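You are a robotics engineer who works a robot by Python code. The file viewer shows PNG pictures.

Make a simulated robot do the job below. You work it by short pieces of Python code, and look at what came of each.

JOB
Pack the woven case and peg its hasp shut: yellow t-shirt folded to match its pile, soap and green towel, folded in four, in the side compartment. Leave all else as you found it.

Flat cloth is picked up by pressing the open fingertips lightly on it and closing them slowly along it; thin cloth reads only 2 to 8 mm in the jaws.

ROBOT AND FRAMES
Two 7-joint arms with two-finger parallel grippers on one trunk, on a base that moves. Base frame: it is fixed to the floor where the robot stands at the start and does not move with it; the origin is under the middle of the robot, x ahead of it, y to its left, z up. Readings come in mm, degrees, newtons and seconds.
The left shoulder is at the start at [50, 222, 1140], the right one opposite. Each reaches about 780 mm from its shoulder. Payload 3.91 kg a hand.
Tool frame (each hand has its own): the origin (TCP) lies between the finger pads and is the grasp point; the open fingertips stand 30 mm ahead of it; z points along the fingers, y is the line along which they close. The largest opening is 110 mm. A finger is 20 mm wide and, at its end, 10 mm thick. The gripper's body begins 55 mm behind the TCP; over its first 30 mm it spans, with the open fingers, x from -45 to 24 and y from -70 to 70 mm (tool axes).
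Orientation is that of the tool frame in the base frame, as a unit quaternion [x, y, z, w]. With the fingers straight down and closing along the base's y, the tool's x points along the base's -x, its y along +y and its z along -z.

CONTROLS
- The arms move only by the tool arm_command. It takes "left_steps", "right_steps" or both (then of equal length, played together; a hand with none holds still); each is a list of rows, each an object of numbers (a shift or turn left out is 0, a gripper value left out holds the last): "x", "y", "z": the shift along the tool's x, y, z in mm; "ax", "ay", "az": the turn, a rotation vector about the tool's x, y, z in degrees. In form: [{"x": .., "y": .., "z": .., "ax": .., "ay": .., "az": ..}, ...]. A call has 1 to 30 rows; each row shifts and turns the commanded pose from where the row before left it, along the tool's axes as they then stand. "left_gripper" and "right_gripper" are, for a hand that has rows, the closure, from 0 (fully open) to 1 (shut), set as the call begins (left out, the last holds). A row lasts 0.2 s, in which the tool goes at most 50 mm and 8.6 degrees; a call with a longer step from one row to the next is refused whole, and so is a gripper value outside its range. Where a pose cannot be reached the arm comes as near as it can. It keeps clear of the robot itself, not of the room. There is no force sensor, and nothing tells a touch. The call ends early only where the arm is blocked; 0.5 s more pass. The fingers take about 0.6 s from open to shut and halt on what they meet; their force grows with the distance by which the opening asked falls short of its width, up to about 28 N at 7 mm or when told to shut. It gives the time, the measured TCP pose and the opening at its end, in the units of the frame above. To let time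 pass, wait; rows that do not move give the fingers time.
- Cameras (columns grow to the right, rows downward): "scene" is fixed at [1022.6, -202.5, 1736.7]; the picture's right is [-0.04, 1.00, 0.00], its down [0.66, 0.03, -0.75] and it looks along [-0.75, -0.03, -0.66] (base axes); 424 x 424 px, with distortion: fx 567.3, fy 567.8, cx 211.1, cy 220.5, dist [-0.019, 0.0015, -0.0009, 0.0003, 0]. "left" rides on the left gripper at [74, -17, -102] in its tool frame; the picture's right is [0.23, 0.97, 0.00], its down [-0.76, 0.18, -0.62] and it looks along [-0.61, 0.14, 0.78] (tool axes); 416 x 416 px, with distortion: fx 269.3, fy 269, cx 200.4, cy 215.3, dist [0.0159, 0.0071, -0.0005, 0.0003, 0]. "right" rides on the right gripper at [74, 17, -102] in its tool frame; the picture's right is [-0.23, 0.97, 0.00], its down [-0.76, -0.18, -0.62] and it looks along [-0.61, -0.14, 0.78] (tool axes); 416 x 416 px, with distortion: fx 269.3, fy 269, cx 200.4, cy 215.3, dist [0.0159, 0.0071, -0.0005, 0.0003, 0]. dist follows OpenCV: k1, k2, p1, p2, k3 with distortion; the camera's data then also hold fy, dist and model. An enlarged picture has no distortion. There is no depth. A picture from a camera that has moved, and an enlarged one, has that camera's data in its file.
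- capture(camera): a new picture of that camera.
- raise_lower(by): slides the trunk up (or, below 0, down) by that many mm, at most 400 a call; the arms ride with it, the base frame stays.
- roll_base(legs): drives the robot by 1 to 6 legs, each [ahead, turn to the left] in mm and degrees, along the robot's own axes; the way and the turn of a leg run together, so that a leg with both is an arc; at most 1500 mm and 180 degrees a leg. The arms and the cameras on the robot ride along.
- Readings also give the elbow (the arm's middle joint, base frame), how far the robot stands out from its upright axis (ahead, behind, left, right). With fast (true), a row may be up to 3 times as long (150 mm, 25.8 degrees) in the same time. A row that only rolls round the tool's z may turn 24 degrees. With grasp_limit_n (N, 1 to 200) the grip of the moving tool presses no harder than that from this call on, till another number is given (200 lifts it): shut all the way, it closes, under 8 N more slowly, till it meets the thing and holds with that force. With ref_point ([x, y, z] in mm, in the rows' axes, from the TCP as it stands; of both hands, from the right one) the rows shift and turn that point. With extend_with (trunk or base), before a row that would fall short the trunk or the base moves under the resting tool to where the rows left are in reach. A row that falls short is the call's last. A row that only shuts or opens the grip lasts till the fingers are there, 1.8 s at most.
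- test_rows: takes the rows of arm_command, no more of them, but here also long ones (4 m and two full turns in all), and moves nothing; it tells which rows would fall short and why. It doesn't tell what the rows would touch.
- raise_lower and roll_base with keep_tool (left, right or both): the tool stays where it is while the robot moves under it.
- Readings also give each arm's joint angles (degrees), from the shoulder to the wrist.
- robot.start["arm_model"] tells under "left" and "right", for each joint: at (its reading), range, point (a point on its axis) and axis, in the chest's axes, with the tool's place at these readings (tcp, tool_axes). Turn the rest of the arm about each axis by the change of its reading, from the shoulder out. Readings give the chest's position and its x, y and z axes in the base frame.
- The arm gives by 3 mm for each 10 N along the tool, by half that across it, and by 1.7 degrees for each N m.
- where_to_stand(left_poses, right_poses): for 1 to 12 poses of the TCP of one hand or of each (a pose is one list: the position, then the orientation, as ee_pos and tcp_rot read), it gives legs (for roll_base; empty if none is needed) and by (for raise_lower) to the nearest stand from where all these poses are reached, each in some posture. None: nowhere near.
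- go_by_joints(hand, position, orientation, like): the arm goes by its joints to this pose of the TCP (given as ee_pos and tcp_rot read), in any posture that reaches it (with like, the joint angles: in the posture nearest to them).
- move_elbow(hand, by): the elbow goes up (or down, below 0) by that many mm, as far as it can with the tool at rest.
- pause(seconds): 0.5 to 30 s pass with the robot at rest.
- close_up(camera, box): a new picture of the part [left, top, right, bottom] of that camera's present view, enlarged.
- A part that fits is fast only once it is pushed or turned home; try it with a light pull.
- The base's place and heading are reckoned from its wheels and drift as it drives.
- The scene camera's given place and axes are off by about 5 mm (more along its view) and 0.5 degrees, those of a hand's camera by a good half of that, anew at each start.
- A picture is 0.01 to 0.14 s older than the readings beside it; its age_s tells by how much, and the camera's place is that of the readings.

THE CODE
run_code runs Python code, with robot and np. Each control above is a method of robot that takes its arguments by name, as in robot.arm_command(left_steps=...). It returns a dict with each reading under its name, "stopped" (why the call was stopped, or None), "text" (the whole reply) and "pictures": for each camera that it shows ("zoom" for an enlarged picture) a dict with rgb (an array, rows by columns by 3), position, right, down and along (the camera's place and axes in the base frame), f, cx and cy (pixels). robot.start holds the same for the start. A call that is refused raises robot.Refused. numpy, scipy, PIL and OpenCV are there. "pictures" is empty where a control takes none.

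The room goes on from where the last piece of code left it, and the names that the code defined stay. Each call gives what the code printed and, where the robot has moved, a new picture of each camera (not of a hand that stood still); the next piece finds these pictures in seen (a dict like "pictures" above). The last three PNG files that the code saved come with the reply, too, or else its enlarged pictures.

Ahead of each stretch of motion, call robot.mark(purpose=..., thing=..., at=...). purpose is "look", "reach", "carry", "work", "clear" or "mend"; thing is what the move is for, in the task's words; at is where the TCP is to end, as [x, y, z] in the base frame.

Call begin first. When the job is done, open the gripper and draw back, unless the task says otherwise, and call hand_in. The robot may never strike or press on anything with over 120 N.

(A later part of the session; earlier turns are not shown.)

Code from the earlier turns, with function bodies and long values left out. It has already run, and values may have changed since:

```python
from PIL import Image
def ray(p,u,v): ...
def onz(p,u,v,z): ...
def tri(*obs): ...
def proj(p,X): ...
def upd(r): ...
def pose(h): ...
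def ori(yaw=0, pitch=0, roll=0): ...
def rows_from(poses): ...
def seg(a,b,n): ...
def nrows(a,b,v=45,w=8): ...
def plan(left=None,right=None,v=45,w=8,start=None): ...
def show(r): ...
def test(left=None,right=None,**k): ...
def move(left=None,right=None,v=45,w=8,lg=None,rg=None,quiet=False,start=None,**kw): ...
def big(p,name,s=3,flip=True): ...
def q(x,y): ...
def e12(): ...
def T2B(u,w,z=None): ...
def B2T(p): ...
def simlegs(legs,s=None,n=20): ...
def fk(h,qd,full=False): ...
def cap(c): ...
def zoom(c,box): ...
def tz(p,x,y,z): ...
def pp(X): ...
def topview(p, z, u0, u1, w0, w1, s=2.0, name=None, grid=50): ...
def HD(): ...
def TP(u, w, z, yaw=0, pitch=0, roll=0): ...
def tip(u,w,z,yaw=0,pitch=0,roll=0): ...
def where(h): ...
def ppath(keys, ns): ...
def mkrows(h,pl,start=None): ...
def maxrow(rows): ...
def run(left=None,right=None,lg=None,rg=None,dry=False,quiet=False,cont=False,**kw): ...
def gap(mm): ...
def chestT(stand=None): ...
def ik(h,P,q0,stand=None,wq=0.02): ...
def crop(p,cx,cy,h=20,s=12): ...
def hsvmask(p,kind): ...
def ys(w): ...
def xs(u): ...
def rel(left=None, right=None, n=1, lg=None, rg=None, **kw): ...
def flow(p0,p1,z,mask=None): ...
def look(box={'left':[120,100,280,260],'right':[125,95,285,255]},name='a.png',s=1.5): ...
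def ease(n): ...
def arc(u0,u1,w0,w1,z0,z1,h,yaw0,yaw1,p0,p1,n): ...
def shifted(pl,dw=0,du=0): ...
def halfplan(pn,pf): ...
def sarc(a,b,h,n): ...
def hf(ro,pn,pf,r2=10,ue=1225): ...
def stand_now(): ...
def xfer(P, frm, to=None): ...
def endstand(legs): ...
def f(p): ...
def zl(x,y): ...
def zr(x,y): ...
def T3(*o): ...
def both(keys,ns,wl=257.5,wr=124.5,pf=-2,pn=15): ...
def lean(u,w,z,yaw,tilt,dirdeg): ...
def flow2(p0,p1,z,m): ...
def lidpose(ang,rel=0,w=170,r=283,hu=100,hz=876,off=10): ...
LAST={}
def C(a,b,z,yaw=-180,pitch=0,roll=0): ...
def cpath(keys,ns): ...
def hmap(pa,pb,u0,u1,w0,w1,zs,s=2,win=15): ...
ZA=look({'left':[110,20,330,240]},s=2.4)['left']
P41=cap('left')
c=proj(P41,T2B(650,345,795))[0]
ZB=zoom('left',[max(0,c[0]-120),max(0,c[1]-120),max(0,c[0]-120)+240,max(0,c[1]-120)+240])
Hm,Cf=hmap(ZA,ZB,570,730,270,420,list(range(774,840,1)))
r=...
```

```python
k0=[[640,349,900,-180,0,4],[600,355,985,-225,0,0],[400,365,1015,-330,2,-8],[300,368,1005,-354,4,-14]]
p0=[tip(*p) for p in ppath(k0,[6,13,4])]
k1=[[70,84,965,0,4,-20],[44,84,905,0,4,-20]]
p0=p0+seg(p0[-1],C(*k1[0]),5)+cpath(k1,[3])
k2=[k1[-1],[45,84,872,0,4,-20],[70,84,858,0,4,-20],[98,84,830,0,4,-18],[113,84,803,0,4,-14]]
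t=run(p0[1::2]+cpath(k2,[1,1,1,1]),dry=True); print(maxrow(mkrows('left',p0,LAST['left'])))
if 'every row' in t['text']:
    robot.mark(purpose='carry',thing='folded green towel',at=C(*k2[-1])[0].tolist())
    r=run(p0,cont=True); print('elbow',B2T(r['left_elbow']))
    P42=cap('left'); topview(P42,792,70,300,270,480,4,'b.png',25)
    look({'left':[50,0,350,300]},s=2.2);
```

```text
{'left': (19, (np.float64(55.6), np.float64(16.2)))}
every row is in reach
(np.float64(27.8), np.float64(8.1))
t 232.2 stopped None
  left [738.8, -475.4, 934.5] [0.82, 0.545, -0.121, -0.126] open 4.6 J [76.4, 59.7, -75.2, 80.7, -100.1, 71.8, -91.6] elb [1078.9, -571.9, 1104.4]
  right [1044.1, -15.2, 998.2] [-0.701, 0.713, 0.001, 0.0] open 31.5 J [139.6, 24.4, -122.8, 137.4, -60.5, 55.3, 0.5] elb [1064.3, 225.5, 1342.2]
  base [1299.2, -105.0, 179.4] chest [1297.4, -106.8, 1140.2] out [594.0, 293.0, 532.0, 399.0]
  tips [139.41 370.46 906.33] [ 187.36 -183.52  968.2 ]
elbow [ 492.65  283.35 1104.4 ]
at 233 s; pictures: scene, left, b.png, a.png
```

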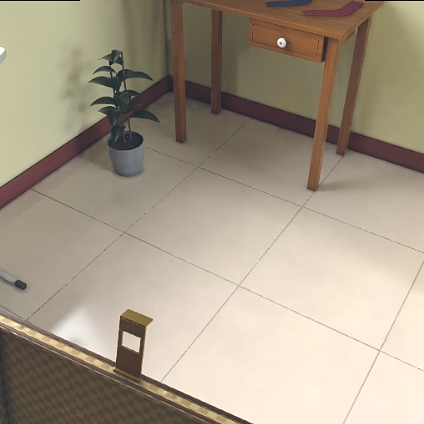

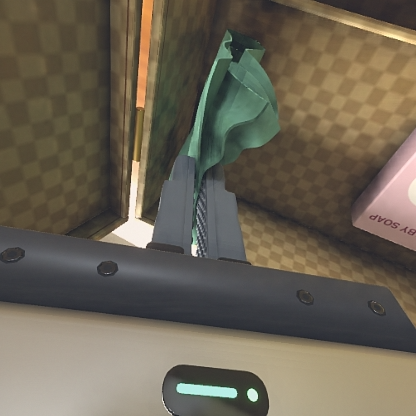

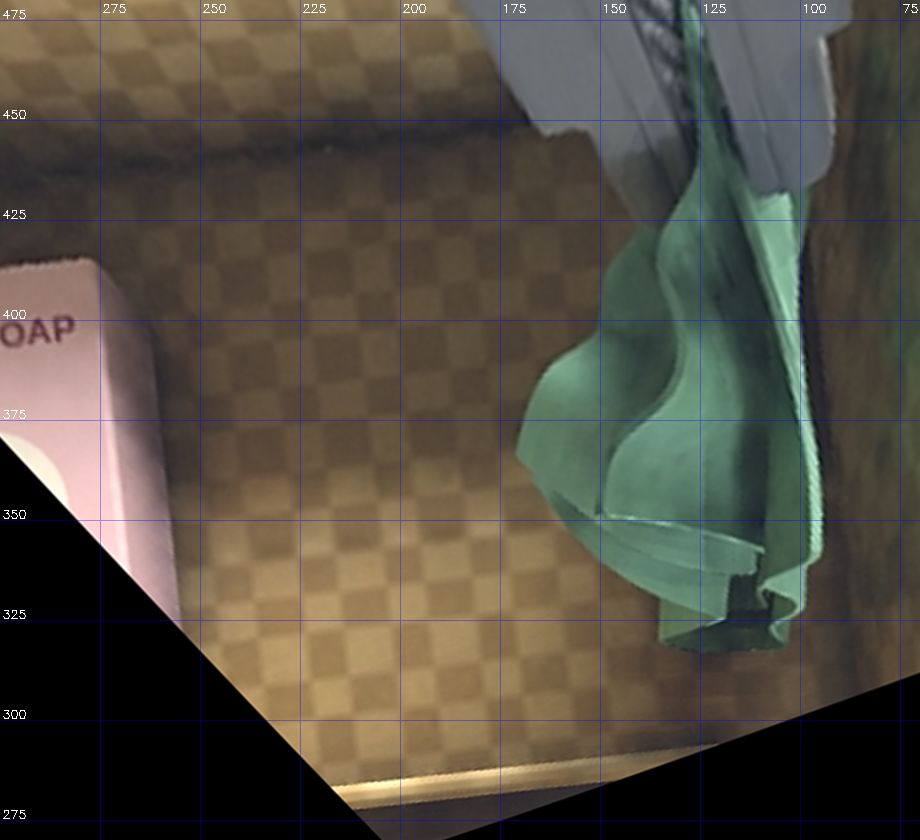

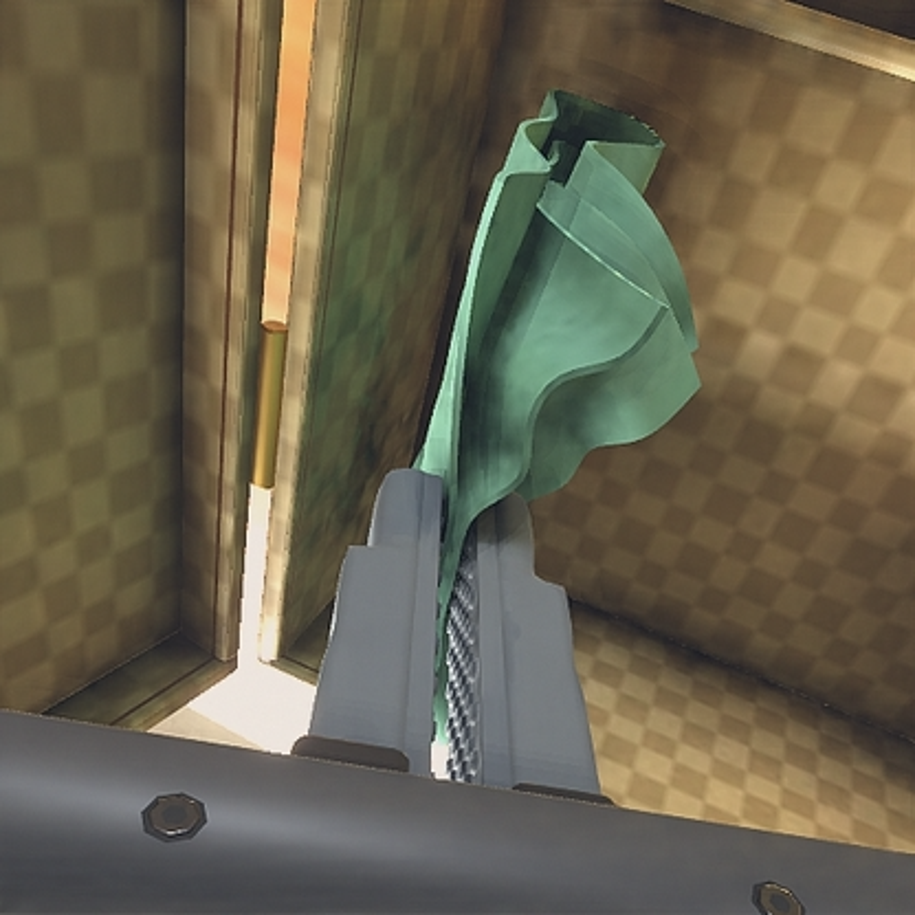

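```python
print(where('left'))
print(LAST.keys())
k2=[[44,84,905,0,4,-20],[45,84,872,0,4,-20],[70,84,858,0,4,-20],[98,84,830,0,4,-18],[113,84,803,0,4,-14]]
t=run(cpath(k2,[2,2,2,2]),cont=True,dry=True)
print(t['text'][:500])
p=cap('left'); big(p,'l.png',2)
p=cap('scene'); big(p,'s.png',2)
```

```text
[139.41 370.46 906.33]
dict_keys(['left'])
{'left': (8, (np.float64(19.3), np.float64(2.0)))}
every row is in reach
every row is in reach
at 234 s; pictures: scene, l.png, s.png
```

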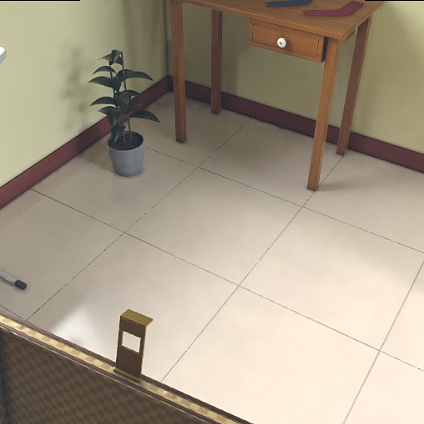

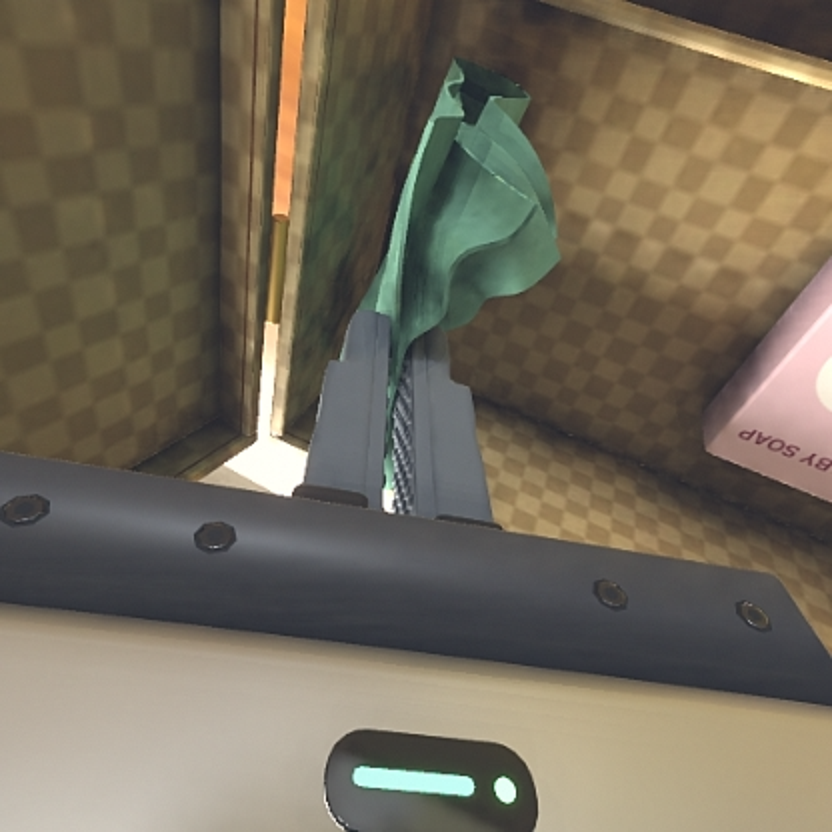

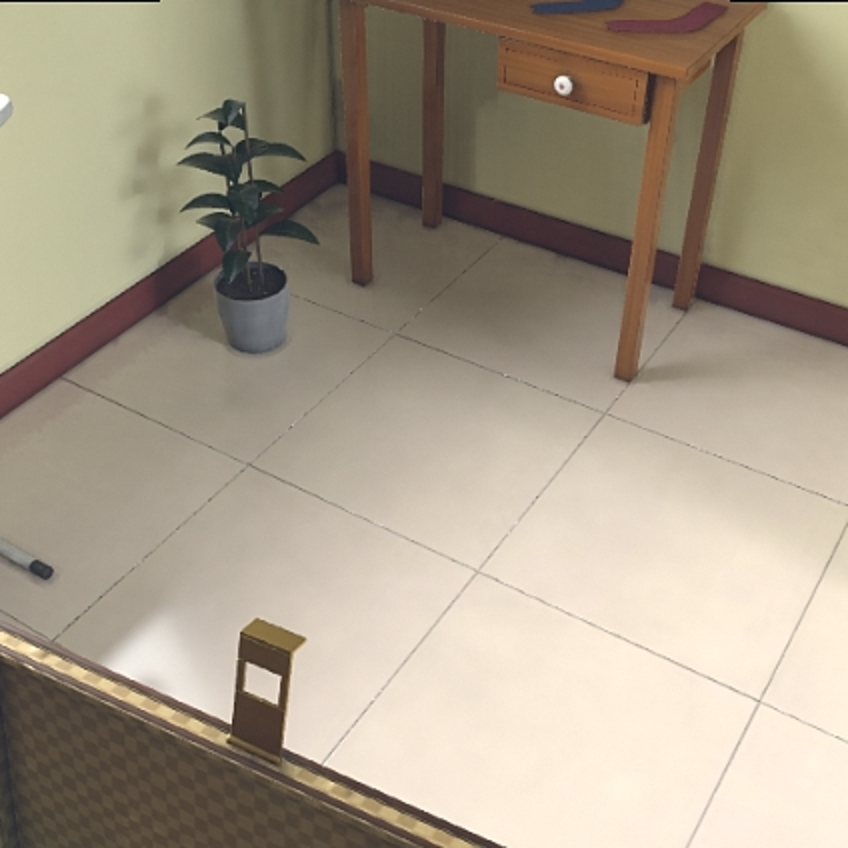

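```python
robot.mark(purpose='carry',thing='green towel into the side compartment',at=[float(x) for x in C(*k2[-1])[0]])
r=run(cpath(k2,[2,2,2,2]),cont=True)
p=cap('left'); big(p,'l.png',2)
```

```text
t 235.9 stopped None
  left [799.5, -501.1, 834.1] [0.826, 0.549, -0.095, -0.084] open 4.6 J [64.8, 66.0, -79.1, 86.2, -103.2, 63.0, -90.6] elb [1116.6, -589.8, 1082.6]
  right [1044.4, -15.2, 998.4] [-0.701, 0.713, 0.001, 0.0] open 31.5 J [139.6, 24.4, -122.8, 137.4, -60.5, 55.3, 0.5] elb [1064.3, 225.5, 1342.2]
  base [1299.3, -105.0, 179.4] chest [1297.8, -106.9, 1140.3] out [540.0, 293.0, 546.0, 399.0]
  tips [207.73 362.59 805.07] [ 187.62 -183.67  968.4 ]
at 236 s; pictures: scene, left, l.png
```

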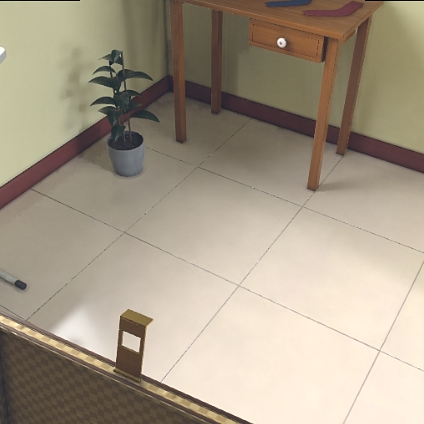

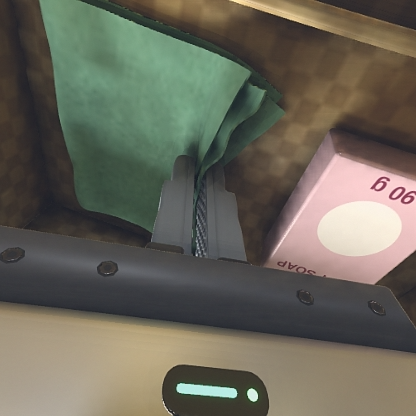

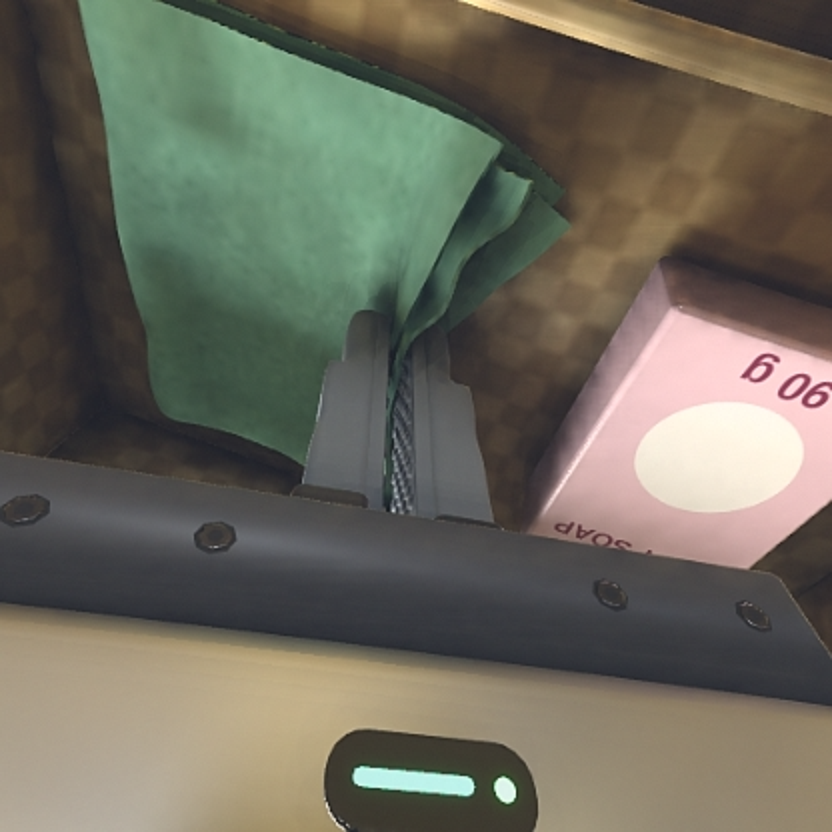

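```python
p=cap('left'); topview(p,790,60,330,260,480,3,'tv.png',20)
```

```text
at 236 s; pictures: tv.png
```

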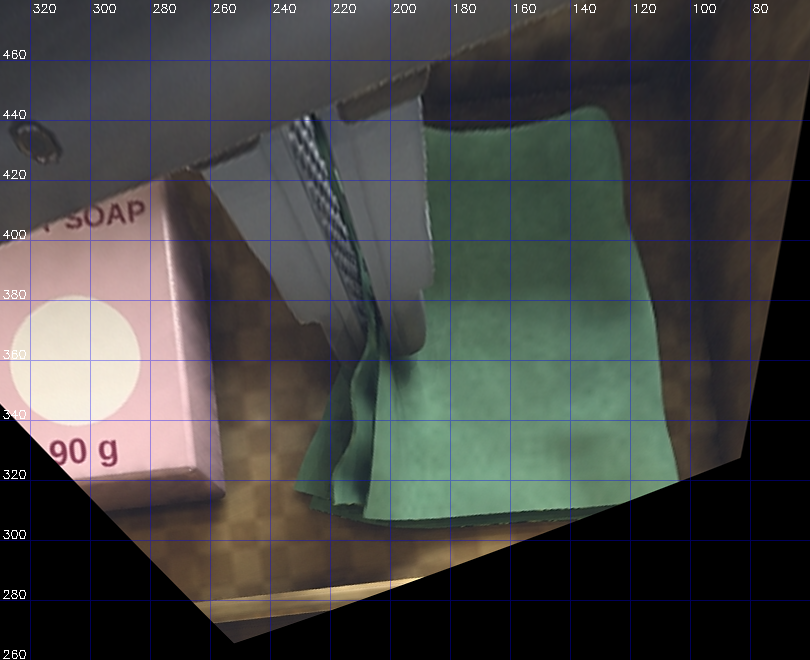

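```python
k3=[[113,84,803,0,4,-14],[115,84,803,0,4,-14],[116,84,803,0,4,-14],[117,84,804,0,4,-14]]
robot.mark(purpose='clear',thing='green towel',at=[float(x) for x in C(140,84,860,0,4,-14)[0]])
r=run(cpath(k3,[1,1,1]),cont=True,lg=gap(32))
p=cap('left'); big(p,'l.png',2)
```

```text
t 236.9 stopped None
  left [804.1, -503.7, 833.0] [0.826, 0.549, -0.095, -0.084] open 32.4 J [64.5, 67.0, -79.0, 87.1, -103.1, 62.9, -90.5] elb [1118.5, -591.7, 1087.5]
  right [1044.5, -15.2, 998.4] [-0.701, 0.713, 0.001, 0.0] open 31.5 J [139.6, 24.4, -122.8, 137.4, -60.5, 55.3, 0.4] elb [1064.3, 225.5, 1342.2]
  base [1299.3, -105.0, 179.4] chest [1297.9, -106.9, 1140.2] out [535.0, 293.0, 548.0, 399.0]
  tips [213.02 362.58 803.97] [ 187.71 -183.72  968.4 ]
at 237 s; pictures: scene, left, l.png
```

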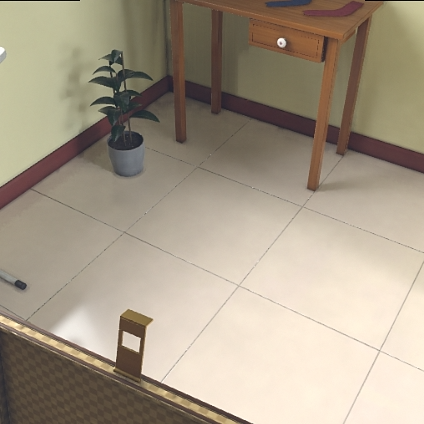

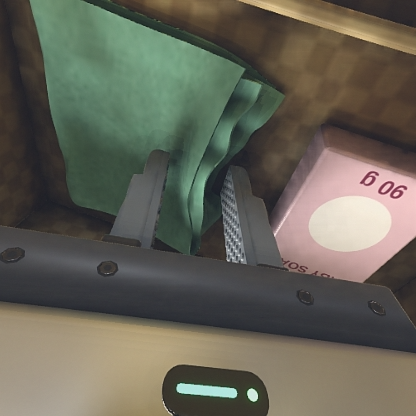

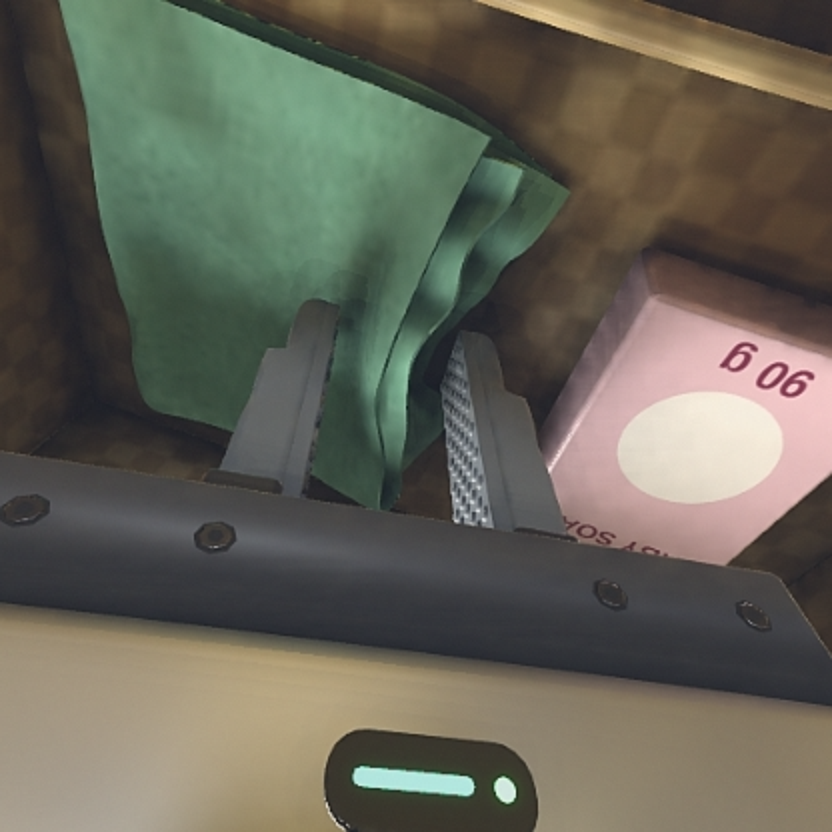

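```python
k4=[[117,84,804,0,4,-14],[128,84,802,0,4,-8],[139,84,802,0,4,-2],[141,84,826,0,4,-2],[150,84,880,0,2,-4]]
t=run(cpath(k4,[1,1,1,2]),cont=True,dry=True)
if 'every row' in t['text']:
    r=run(cpath(k4,[1,1,1,2]),cont=True)
    p=cap('left'); big(p,'l.png',2); topview(p,790,60,330,260,480,3,'tv.png',20)
```

```text
{'left': (5, (np.float64(27.5), np.float64(6.0)))}
every row is in reach
t 238.4 stopped None
  left [826.8, -516.4, 909.5] [0.834, 0.55, -0.033, -0.019] open 32.4 J [75.8, 68.8, -78.9, 88.6, -96.7, 83.6, -93.0] elb [1118.7, -594.6, 1111.3]
  right [1044.5, -15.2, 998.3] [-0.701, 0.713, 0.001, 0.0] open 31.5 J [139.6, 24.4, -122.9, 137.4, -60.5, 55.2, 0.5] elb [1064.3, 225.5, 1342.2]
  base [1299.3, -105.0, 179.4] chest [1297.8, -106.8, 1140.3] out [522.0, 293.0, 552.0, 399.0]
  tips [244.13 360.86 879.59] [ 187.71 -183.72  968.3 ]
at 238 s; pictures: scene, left, l.png, tv.png
```

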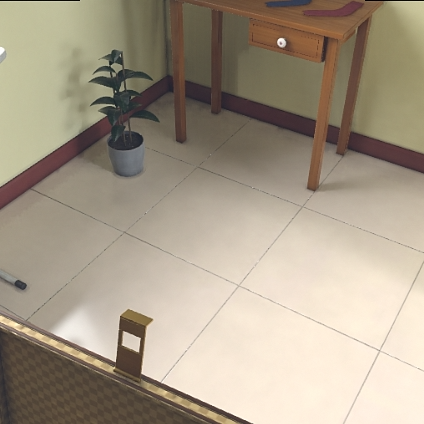

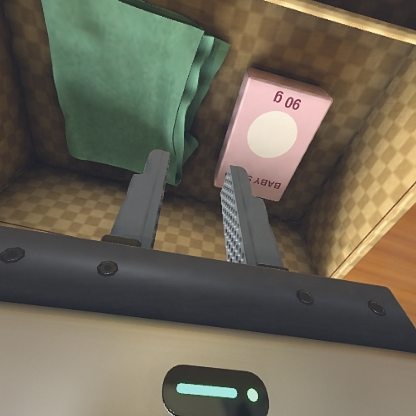

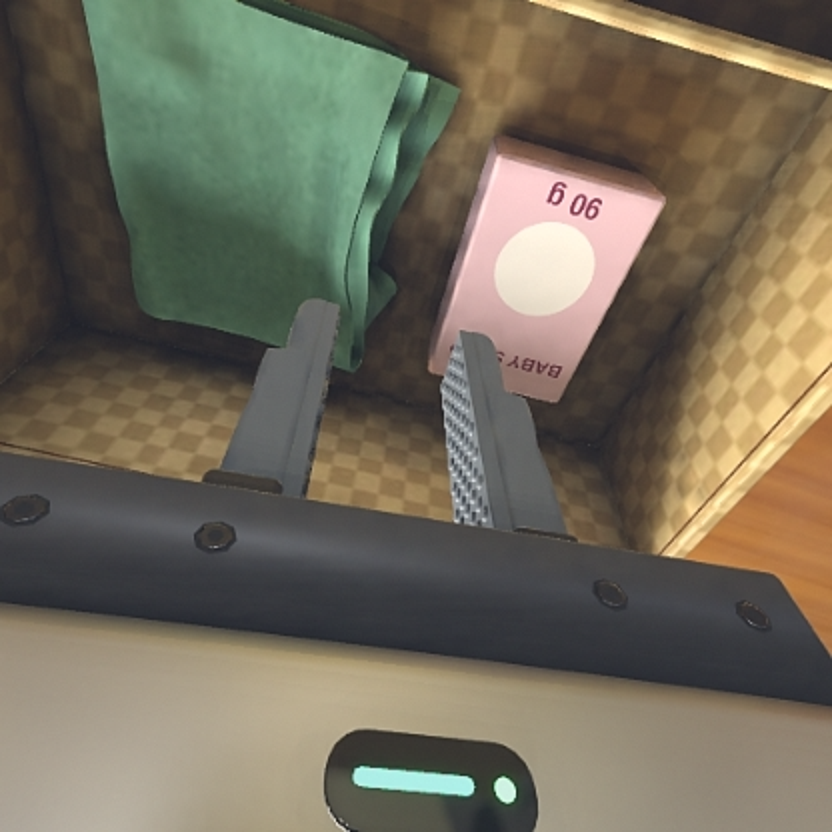

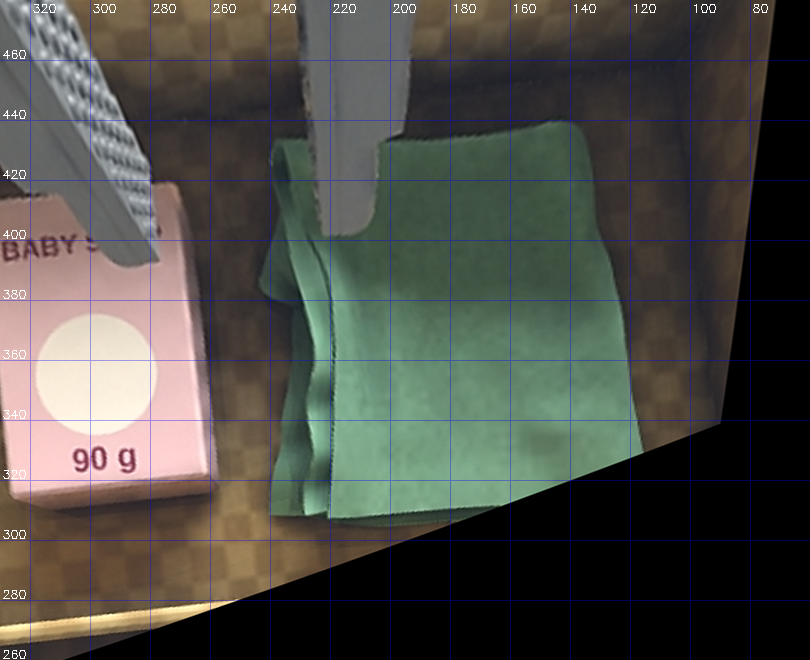

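```python
z=zoom('left',[120,10,250,200]); big(z,'a.png',2)
z2=zoom('left',[150,110,230,200]); big(z2,'b.png',2)
pA=cap('left')
```

```text
at 238 s; pictures: a.png, b.png
```

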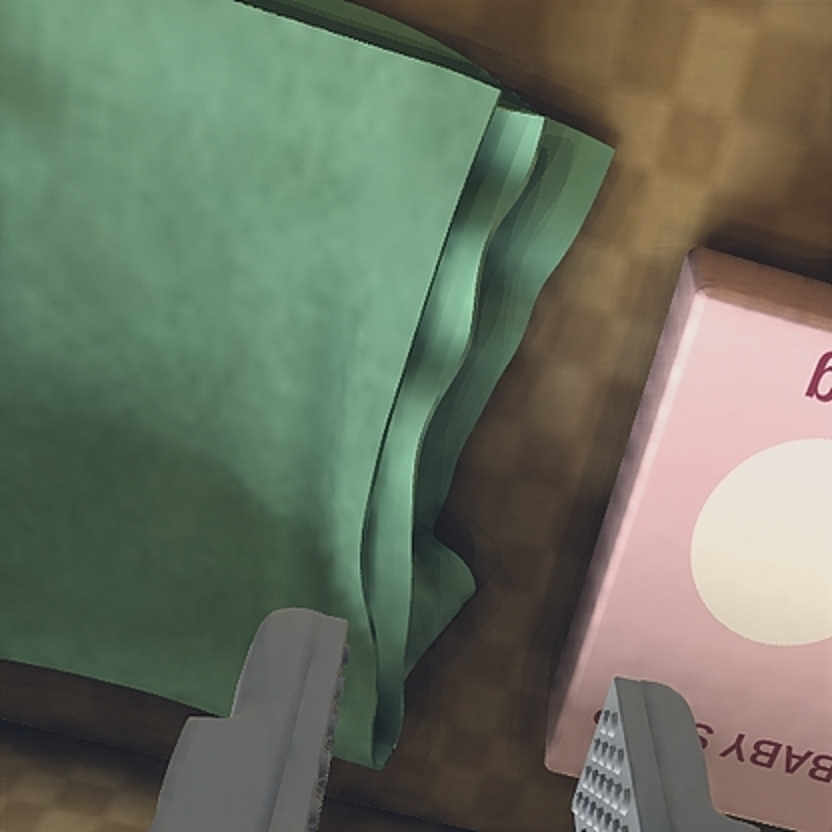

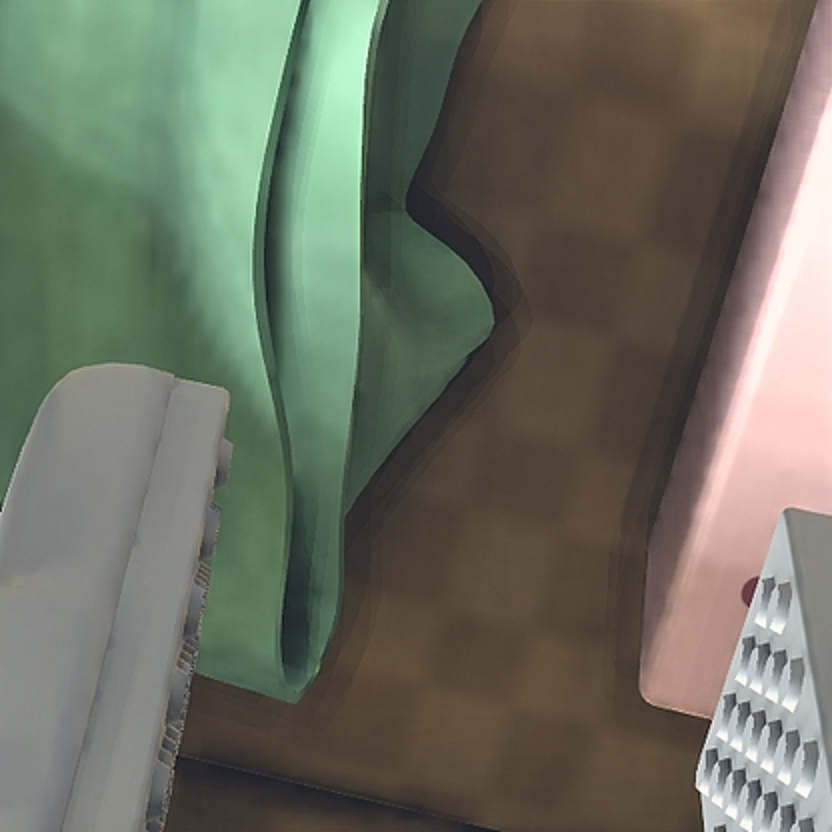

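```python
s0=robot.start['pictures']['scene']; s1=cap('scene')
def cr(p,box,s=6):
    return np.array(Image.fromarray(p['rgb']).crop(box).resize(((box[2]-box[0])*s,(box[3]-box[1])*s),Image.BICUBIC))
box=(0,290,260,424)
Image.fromarray(np.vstack([cr(s0,box,4),cr(s1,box,4)])).save('a.png')
print(s0['position'],s1['position'])
```

```text
[1022.6 -202.5 1736.7] [1022.6 -202.5 1736.7]
at 238 s; pictures: a.png
```

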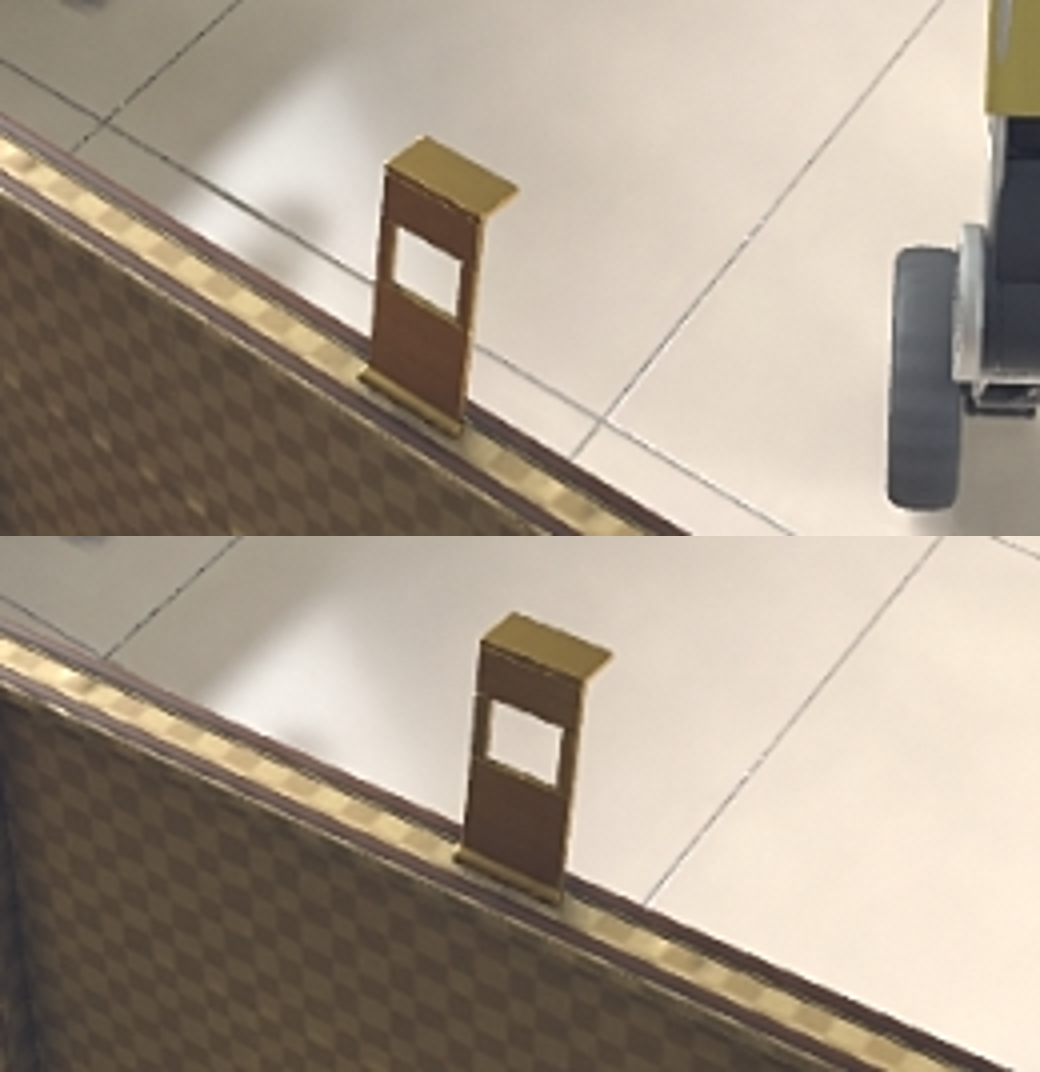

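```python
def S(p,x,y,z=1160): return B2T(onz(p,x/4-.375,290+y/4-.375,z))
k0=[S(s0,362,373),S(s0,462,432)];k1=[S(s1,457,319),S(s1,560,364)]
print(k0,k1,np.mean(k1,0)-np.mean(k0,0))
def angl(a,b): d=b-a; return np.degrees(np.arctan2(d[0],d[1]))
print(angl(S(s0,555,535),S(s0,0,180)),angl(S(s1,830,534),S(s1,0,154)))
print(angl(S(s0,692,535),S(s0,0,113)),angl(S(s1,1010,534),S(s1,0,85)))
```

```text
[array([  20.25,  305.25, 1160.  ]), array([  19.93,  268.29, 1160.  ])] [array([  -8.82,  293.44, 1160.  ]), array([ -12.71,  258.1 , 1160.  ])] [-30.86 -11.01   0.  ]
-0.9839184974152649 5.674465899789169
-0.5705728499632727 5.660702190703454
at 238 s; pictures: none, as the robot has not moved
```

```python
k5=[[150,84,880,0,2,-4],[185,84,898,0,2,-2],[277,84,898,0,0,0]]
t=run(cpath(k5+[[277,84,852,0,0,0]],[1,2,1]),cont=True,dry=True)
if 'every row' in t['text']:
    robot.mark(purpose='mend',thing='woven case: front wall, to slide it back where it stood',at=[float(x) for x in C(277,84,852,0,0,0)[0]])
    r=run(cpath(k5,[1,2]),cont=True,lg=gap(40))
    pB=cap('left'); big(pB,'l.png',2); topview(pB,876,280,440,260,460,4,'tv.png',10)
```

```text
{'left': (4, (np.float64(46.0), np.float64(2.0)))}
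every row is in reach
t 239.5 stopped None
  left [941.9, -566.6, 928.4] [0.835, 0.55, -0.002, 0.0] open 40.1 J [73.4, 90.4, -77.4, 105.4, -91.0, 86.0, -97.6] elb [1223.4, -627.1, 1138.2]
  right [1044.4, -15.1, 998.3] [-0.701, 0.713, 0.001, 0.0] open 31.5 J [139.6, 24.4, -122.9, 137.4, -60.5, 55.2, 0.4] elb [1064.3, 225.5, 1342.2]
  base [1299.3, -105.0, 179.4] chest [1297.7, -106.8, 1140.3] out [412.0, 293.0, 574.0, 399.0]
  tips [370.86 346.52 898.4 ] [ 187.57 -183.76  968.3 ]
at 239 s; pictures: scene, left, l.png, tv.png
```

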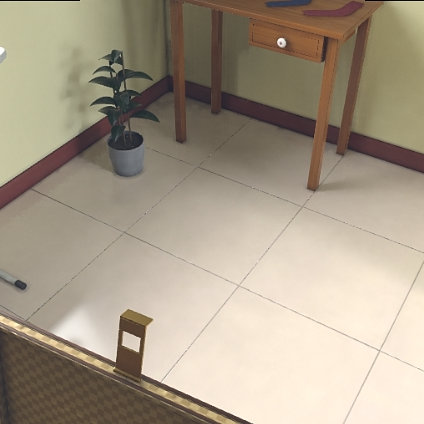

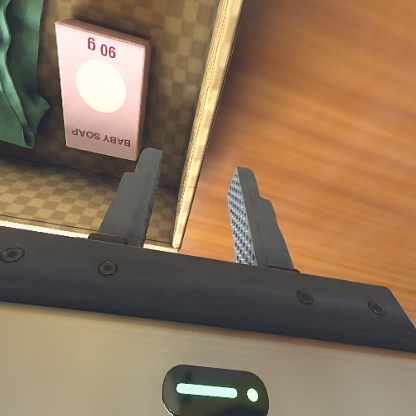

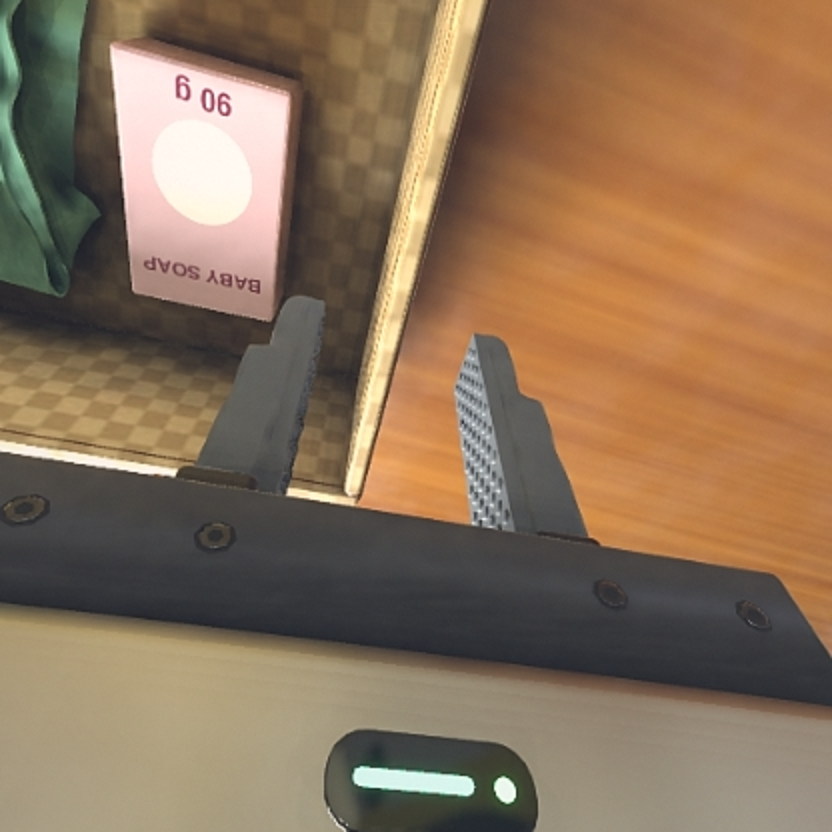

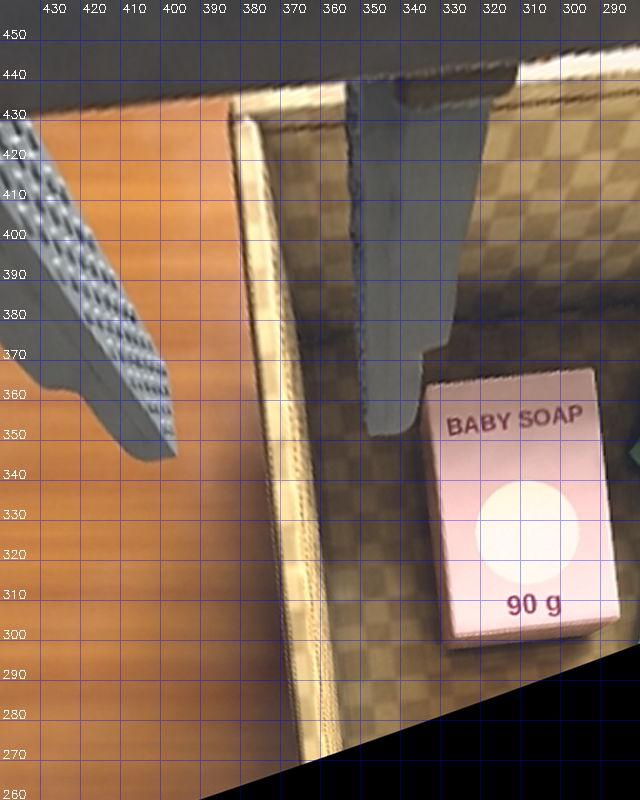

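```python
zb=zoom('left',[0,0,160,160]); big(zb,'a.png',2)
# top-layer far corner and bottom bulge, from two views
print(T3((pA,176.5,185),(pB,31,147.5)))
print(T3((pA,198,143),(pB,50,106)))
a=topview(pA,800,180,280,290,450,4,None,10); b=topview(pB,800,180,280,290,450,4,None,10)
Image.fromarray(np.hstack([a,b])).save('tv.png')
```

```text
(array([237.5, 423.2, 804.3]), array([0.2, 0.2]))
(array([244.1, 389.1, 781.3]), array([1.1, 1.1]))
at 239 s; pictures: a.png, tv.png
```

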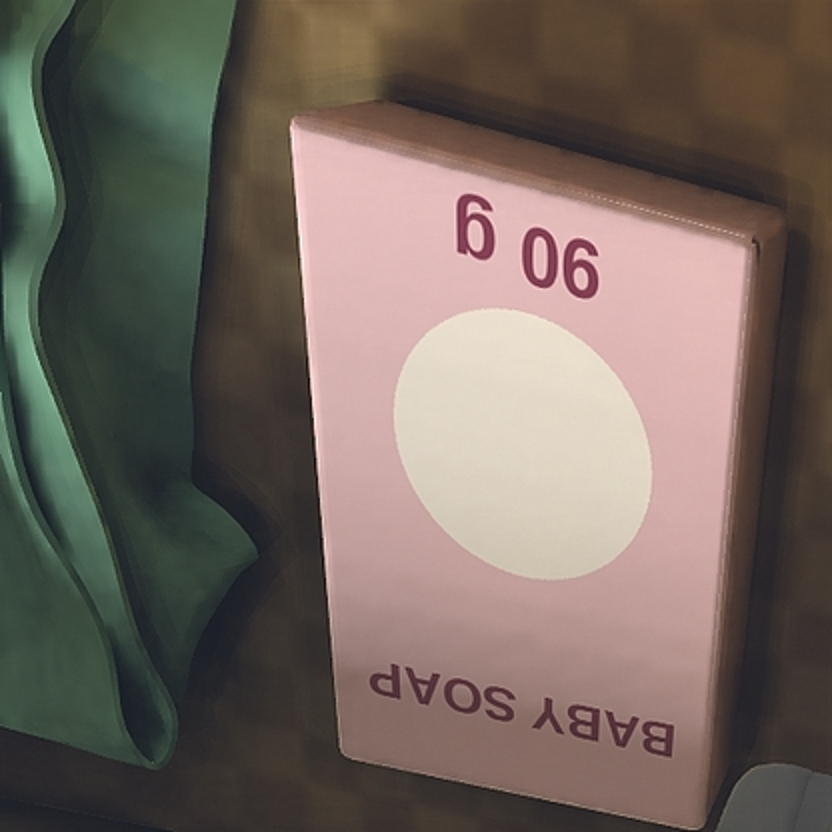

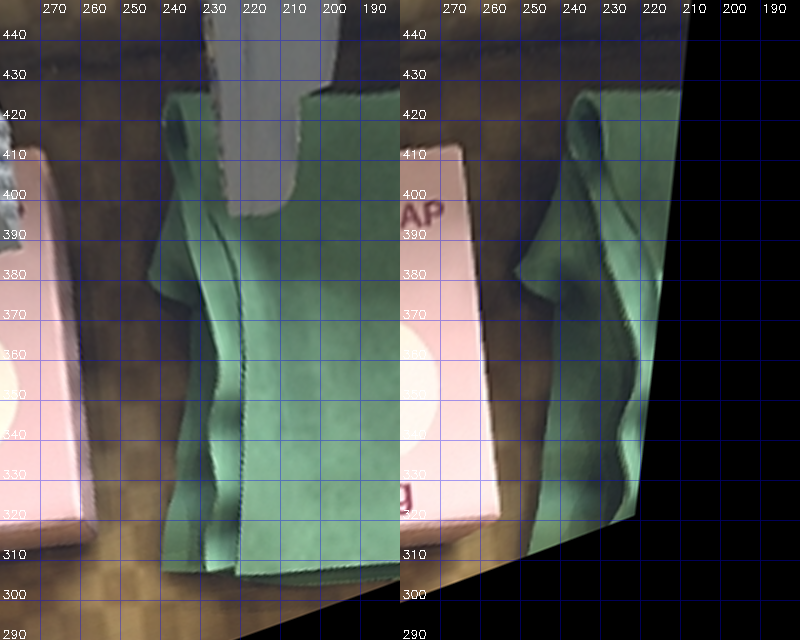

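```python
r=run(cpath([[277,84,898,0,0,0],[275.5,84,850,0,0,0]],[2]),cont=True,quiet=True)
r=run([C(275.5,84,850,0,0,0)],cont=True,lg=1.0,grasp_limit_n=200)
P0=B2T(C(275.5,84,850,0,0,0)[0]); print(P0)
look({'left':[120,100,280,260]},'a.png',1.5);
```

```text
t 241.0 stopped None
  left [941.6, -563.4, 880.6] [0.836, 0.549, -0.001, 0.001] open 6.9 J [68.3, 88.7, -81.0, 104.1, -93.7, 77.9, -97.0] elb [1219.4, -623.9, 1130.6]
  right [1044.8, -15.4, 998.5] [-0.701, 0.713, 0.001, 0.0] open 31.5 J [139.6, 24.4, -122.9, 137.4, -60.6, 55.2, 0.5] elb [1064.3, 225.5, 1342.2]
  base [1299.3, -105.1, 179.4] chest [1298.2, -107.0, 1140.3] out [412.0, 293.0, 574.0, 399.0]
  tips [369.1  343.86 850.6 ] [ 188.07 -183.7   968.5 ]
[368.87 346.25 880.  ]
at 241 s; pictures: scene, left, a.png
```

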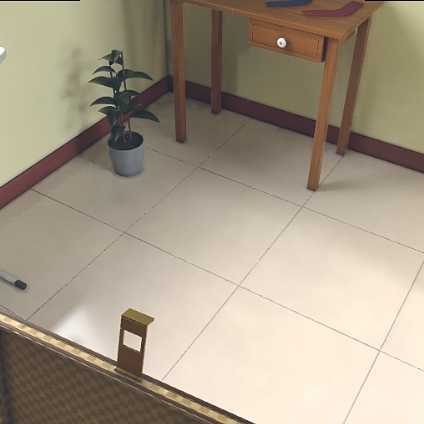

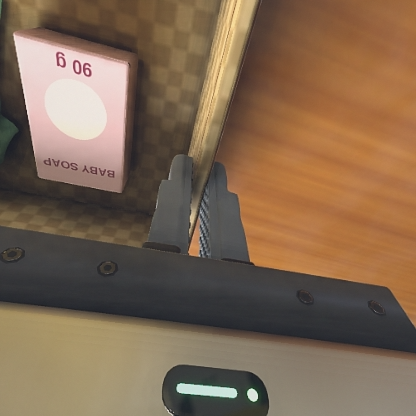

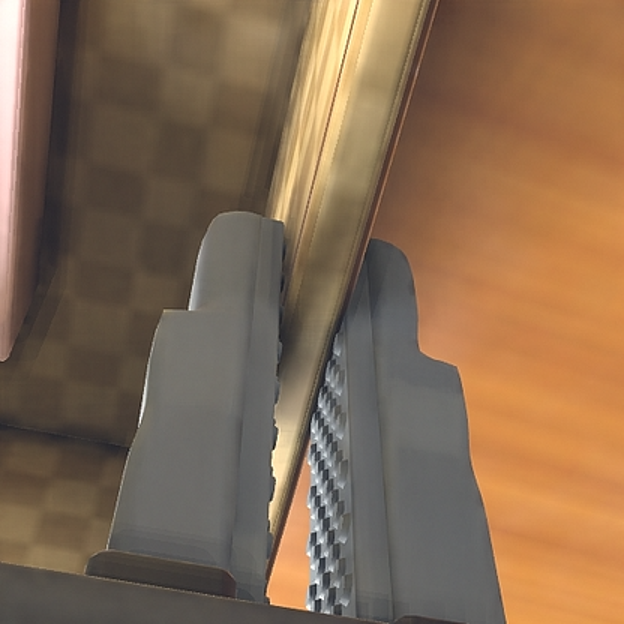

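```python
Pa=C(275.5,84,850,0,0,0); Pb=tip(368.9+19.5,346.2+51,850.5,0,0,0)
path=seg(Pa,Pb,7)
t=run(path,cont=True,dry=True)
if 'every row' in t['text']:
    robot.mark(purpose='mend',thing='woven case back to where it stood',at=[float(x) for x in Pb[0]])
    r=run(path,cont=True)
    s1=cap('scene'); Image.fromarray(np.vstack([cr(s0,box,4),cr(s1,box,4)])).save('a.png')
```

```text
{'left': (7, (np.float64(7.8), np.float64(0.9)))}
every row is in reach
t 242.8 stopped None
  left [931.7, -616.2, 880.3] [0.862, 0.506, 0.005, -0.003] open 6.9 J [67.6, 88.1, -79.8, 92.3, -90.7, 78.1, -114.4] elb [1210.9, -623.1, 1130.7]
  right [1044.4, -15.2, 998.4] [-0.701, 0.713, 0.001, 0.0] open 31.5 J [139.6, 24.4, -122.8, 137.4, -60.5, 55.2, 0.5] elb [1064.3, 225.5, 1342.2]
  base [1299.3, -105.1, 179.4] chest [1297.8, -106.8, 1140.3] out [421.0, 293.0, 574.0, 399.0]
  tips [386.54 394.23 850.3 ] [ 187.62 -183.67  968.4 ]
at 243 s; pictures: scene, left, a.png
```

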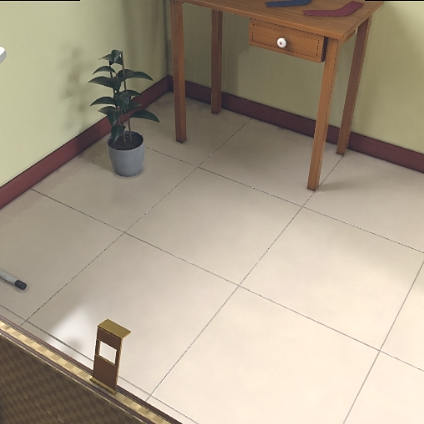

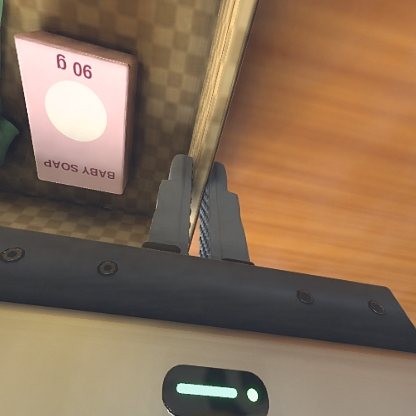

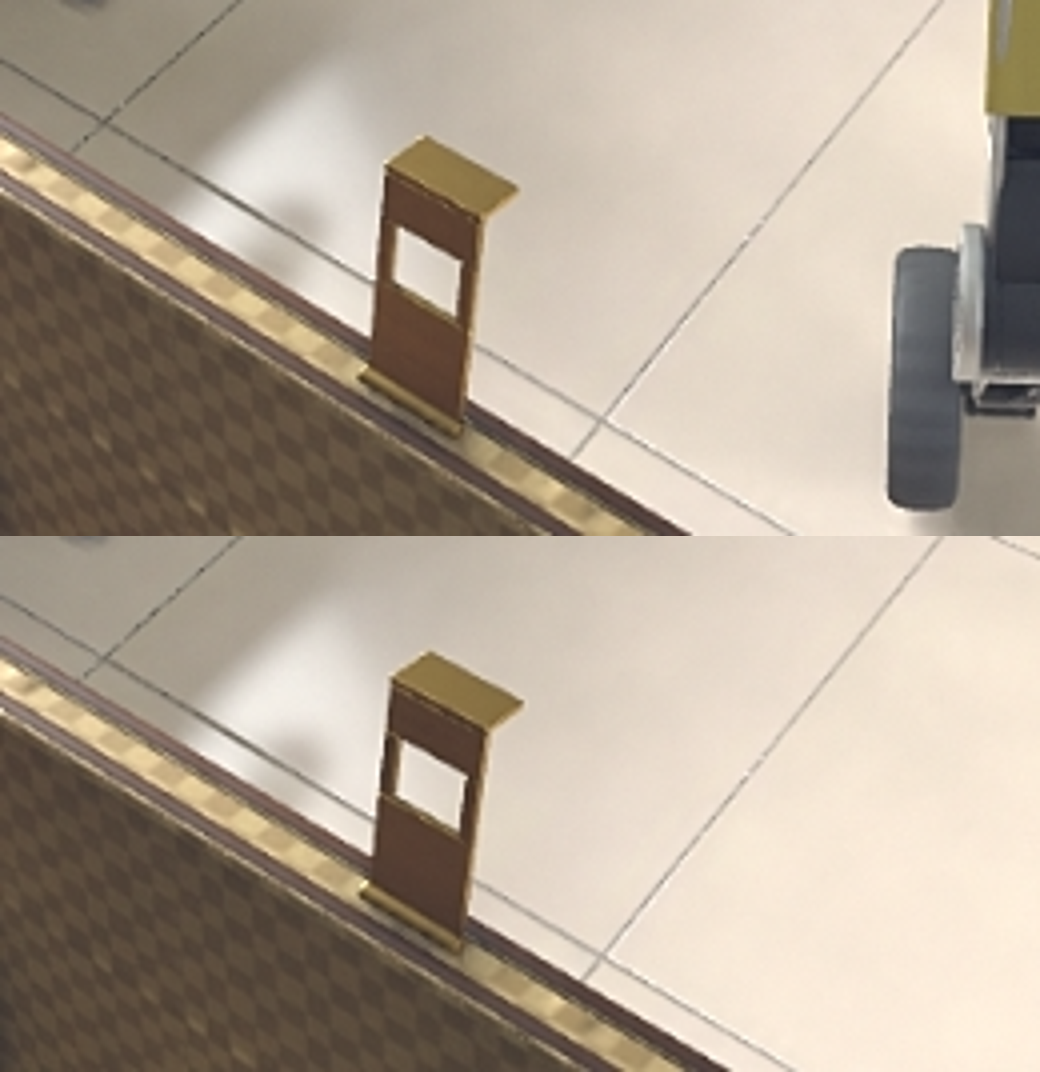

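```python
k1=[S(s1,363,353),S(s1,463,411)]
print(k1,np.mean(k1,0)-np.mean(k0,0))
print(angl(S(s1,588,535),S(s1,0,166)),angl(S(s1,728,534),S(s1,0,100)))
print(robot.start['arm_model']['left'])
print(stand_now())
```

```text
[array([  14.94,  309.46, 1160.  ]), array([  14.47,  272.34, 1160.  ])] [-5.39  4.12  0.  ]
-0.7012072668151467 -0.20693840594426022
{'at': [153.54, -7.61, -112.95, 45.06, -23.65, 115.16, -124.98], 'range': [[-66.0, 170.0], [-23.0, 147.0], [-147.0, 147.0], [2.0, 144.0], [-164.0, 164.0], [-115.0, 115.0], [-172.0, 172.0]], 'point': [[50.0, 157.8, 0.0], [50.0, 222.2, 0.0], [89.4, 210.4, 79.2], [187.3, 164.6, 258.4], [237.4, 107.4, 314.3], [339.3, -37.4, 397.8], [339.3, -37.6, 342.8]], 'axis': [[0.0, -1.0, 0.0], [-0.8953, 0.0, 0.4455], [-0.4416, 0.1325, -0.8874], [0.8474, 0.3865, -0.364], [-0.5206, 0.7397, -0.4265], [0.8181, 0.5751, -0.0012], [0.0001, 0.002, 1.0]], 'slides': [False, False, False, False, False, False, False], 'tcp': [339.3, -37.8, 207.8], 'tool_axes': [[-1.0, -0.0022, 0.0001], [-0.0022, 1.0, -0.002], [-0.0001, -0.002, -1.0]]}
[ 453.72 -231.39  -61.  ]
at 243 s; pictures: none, as the robot has not moved
```

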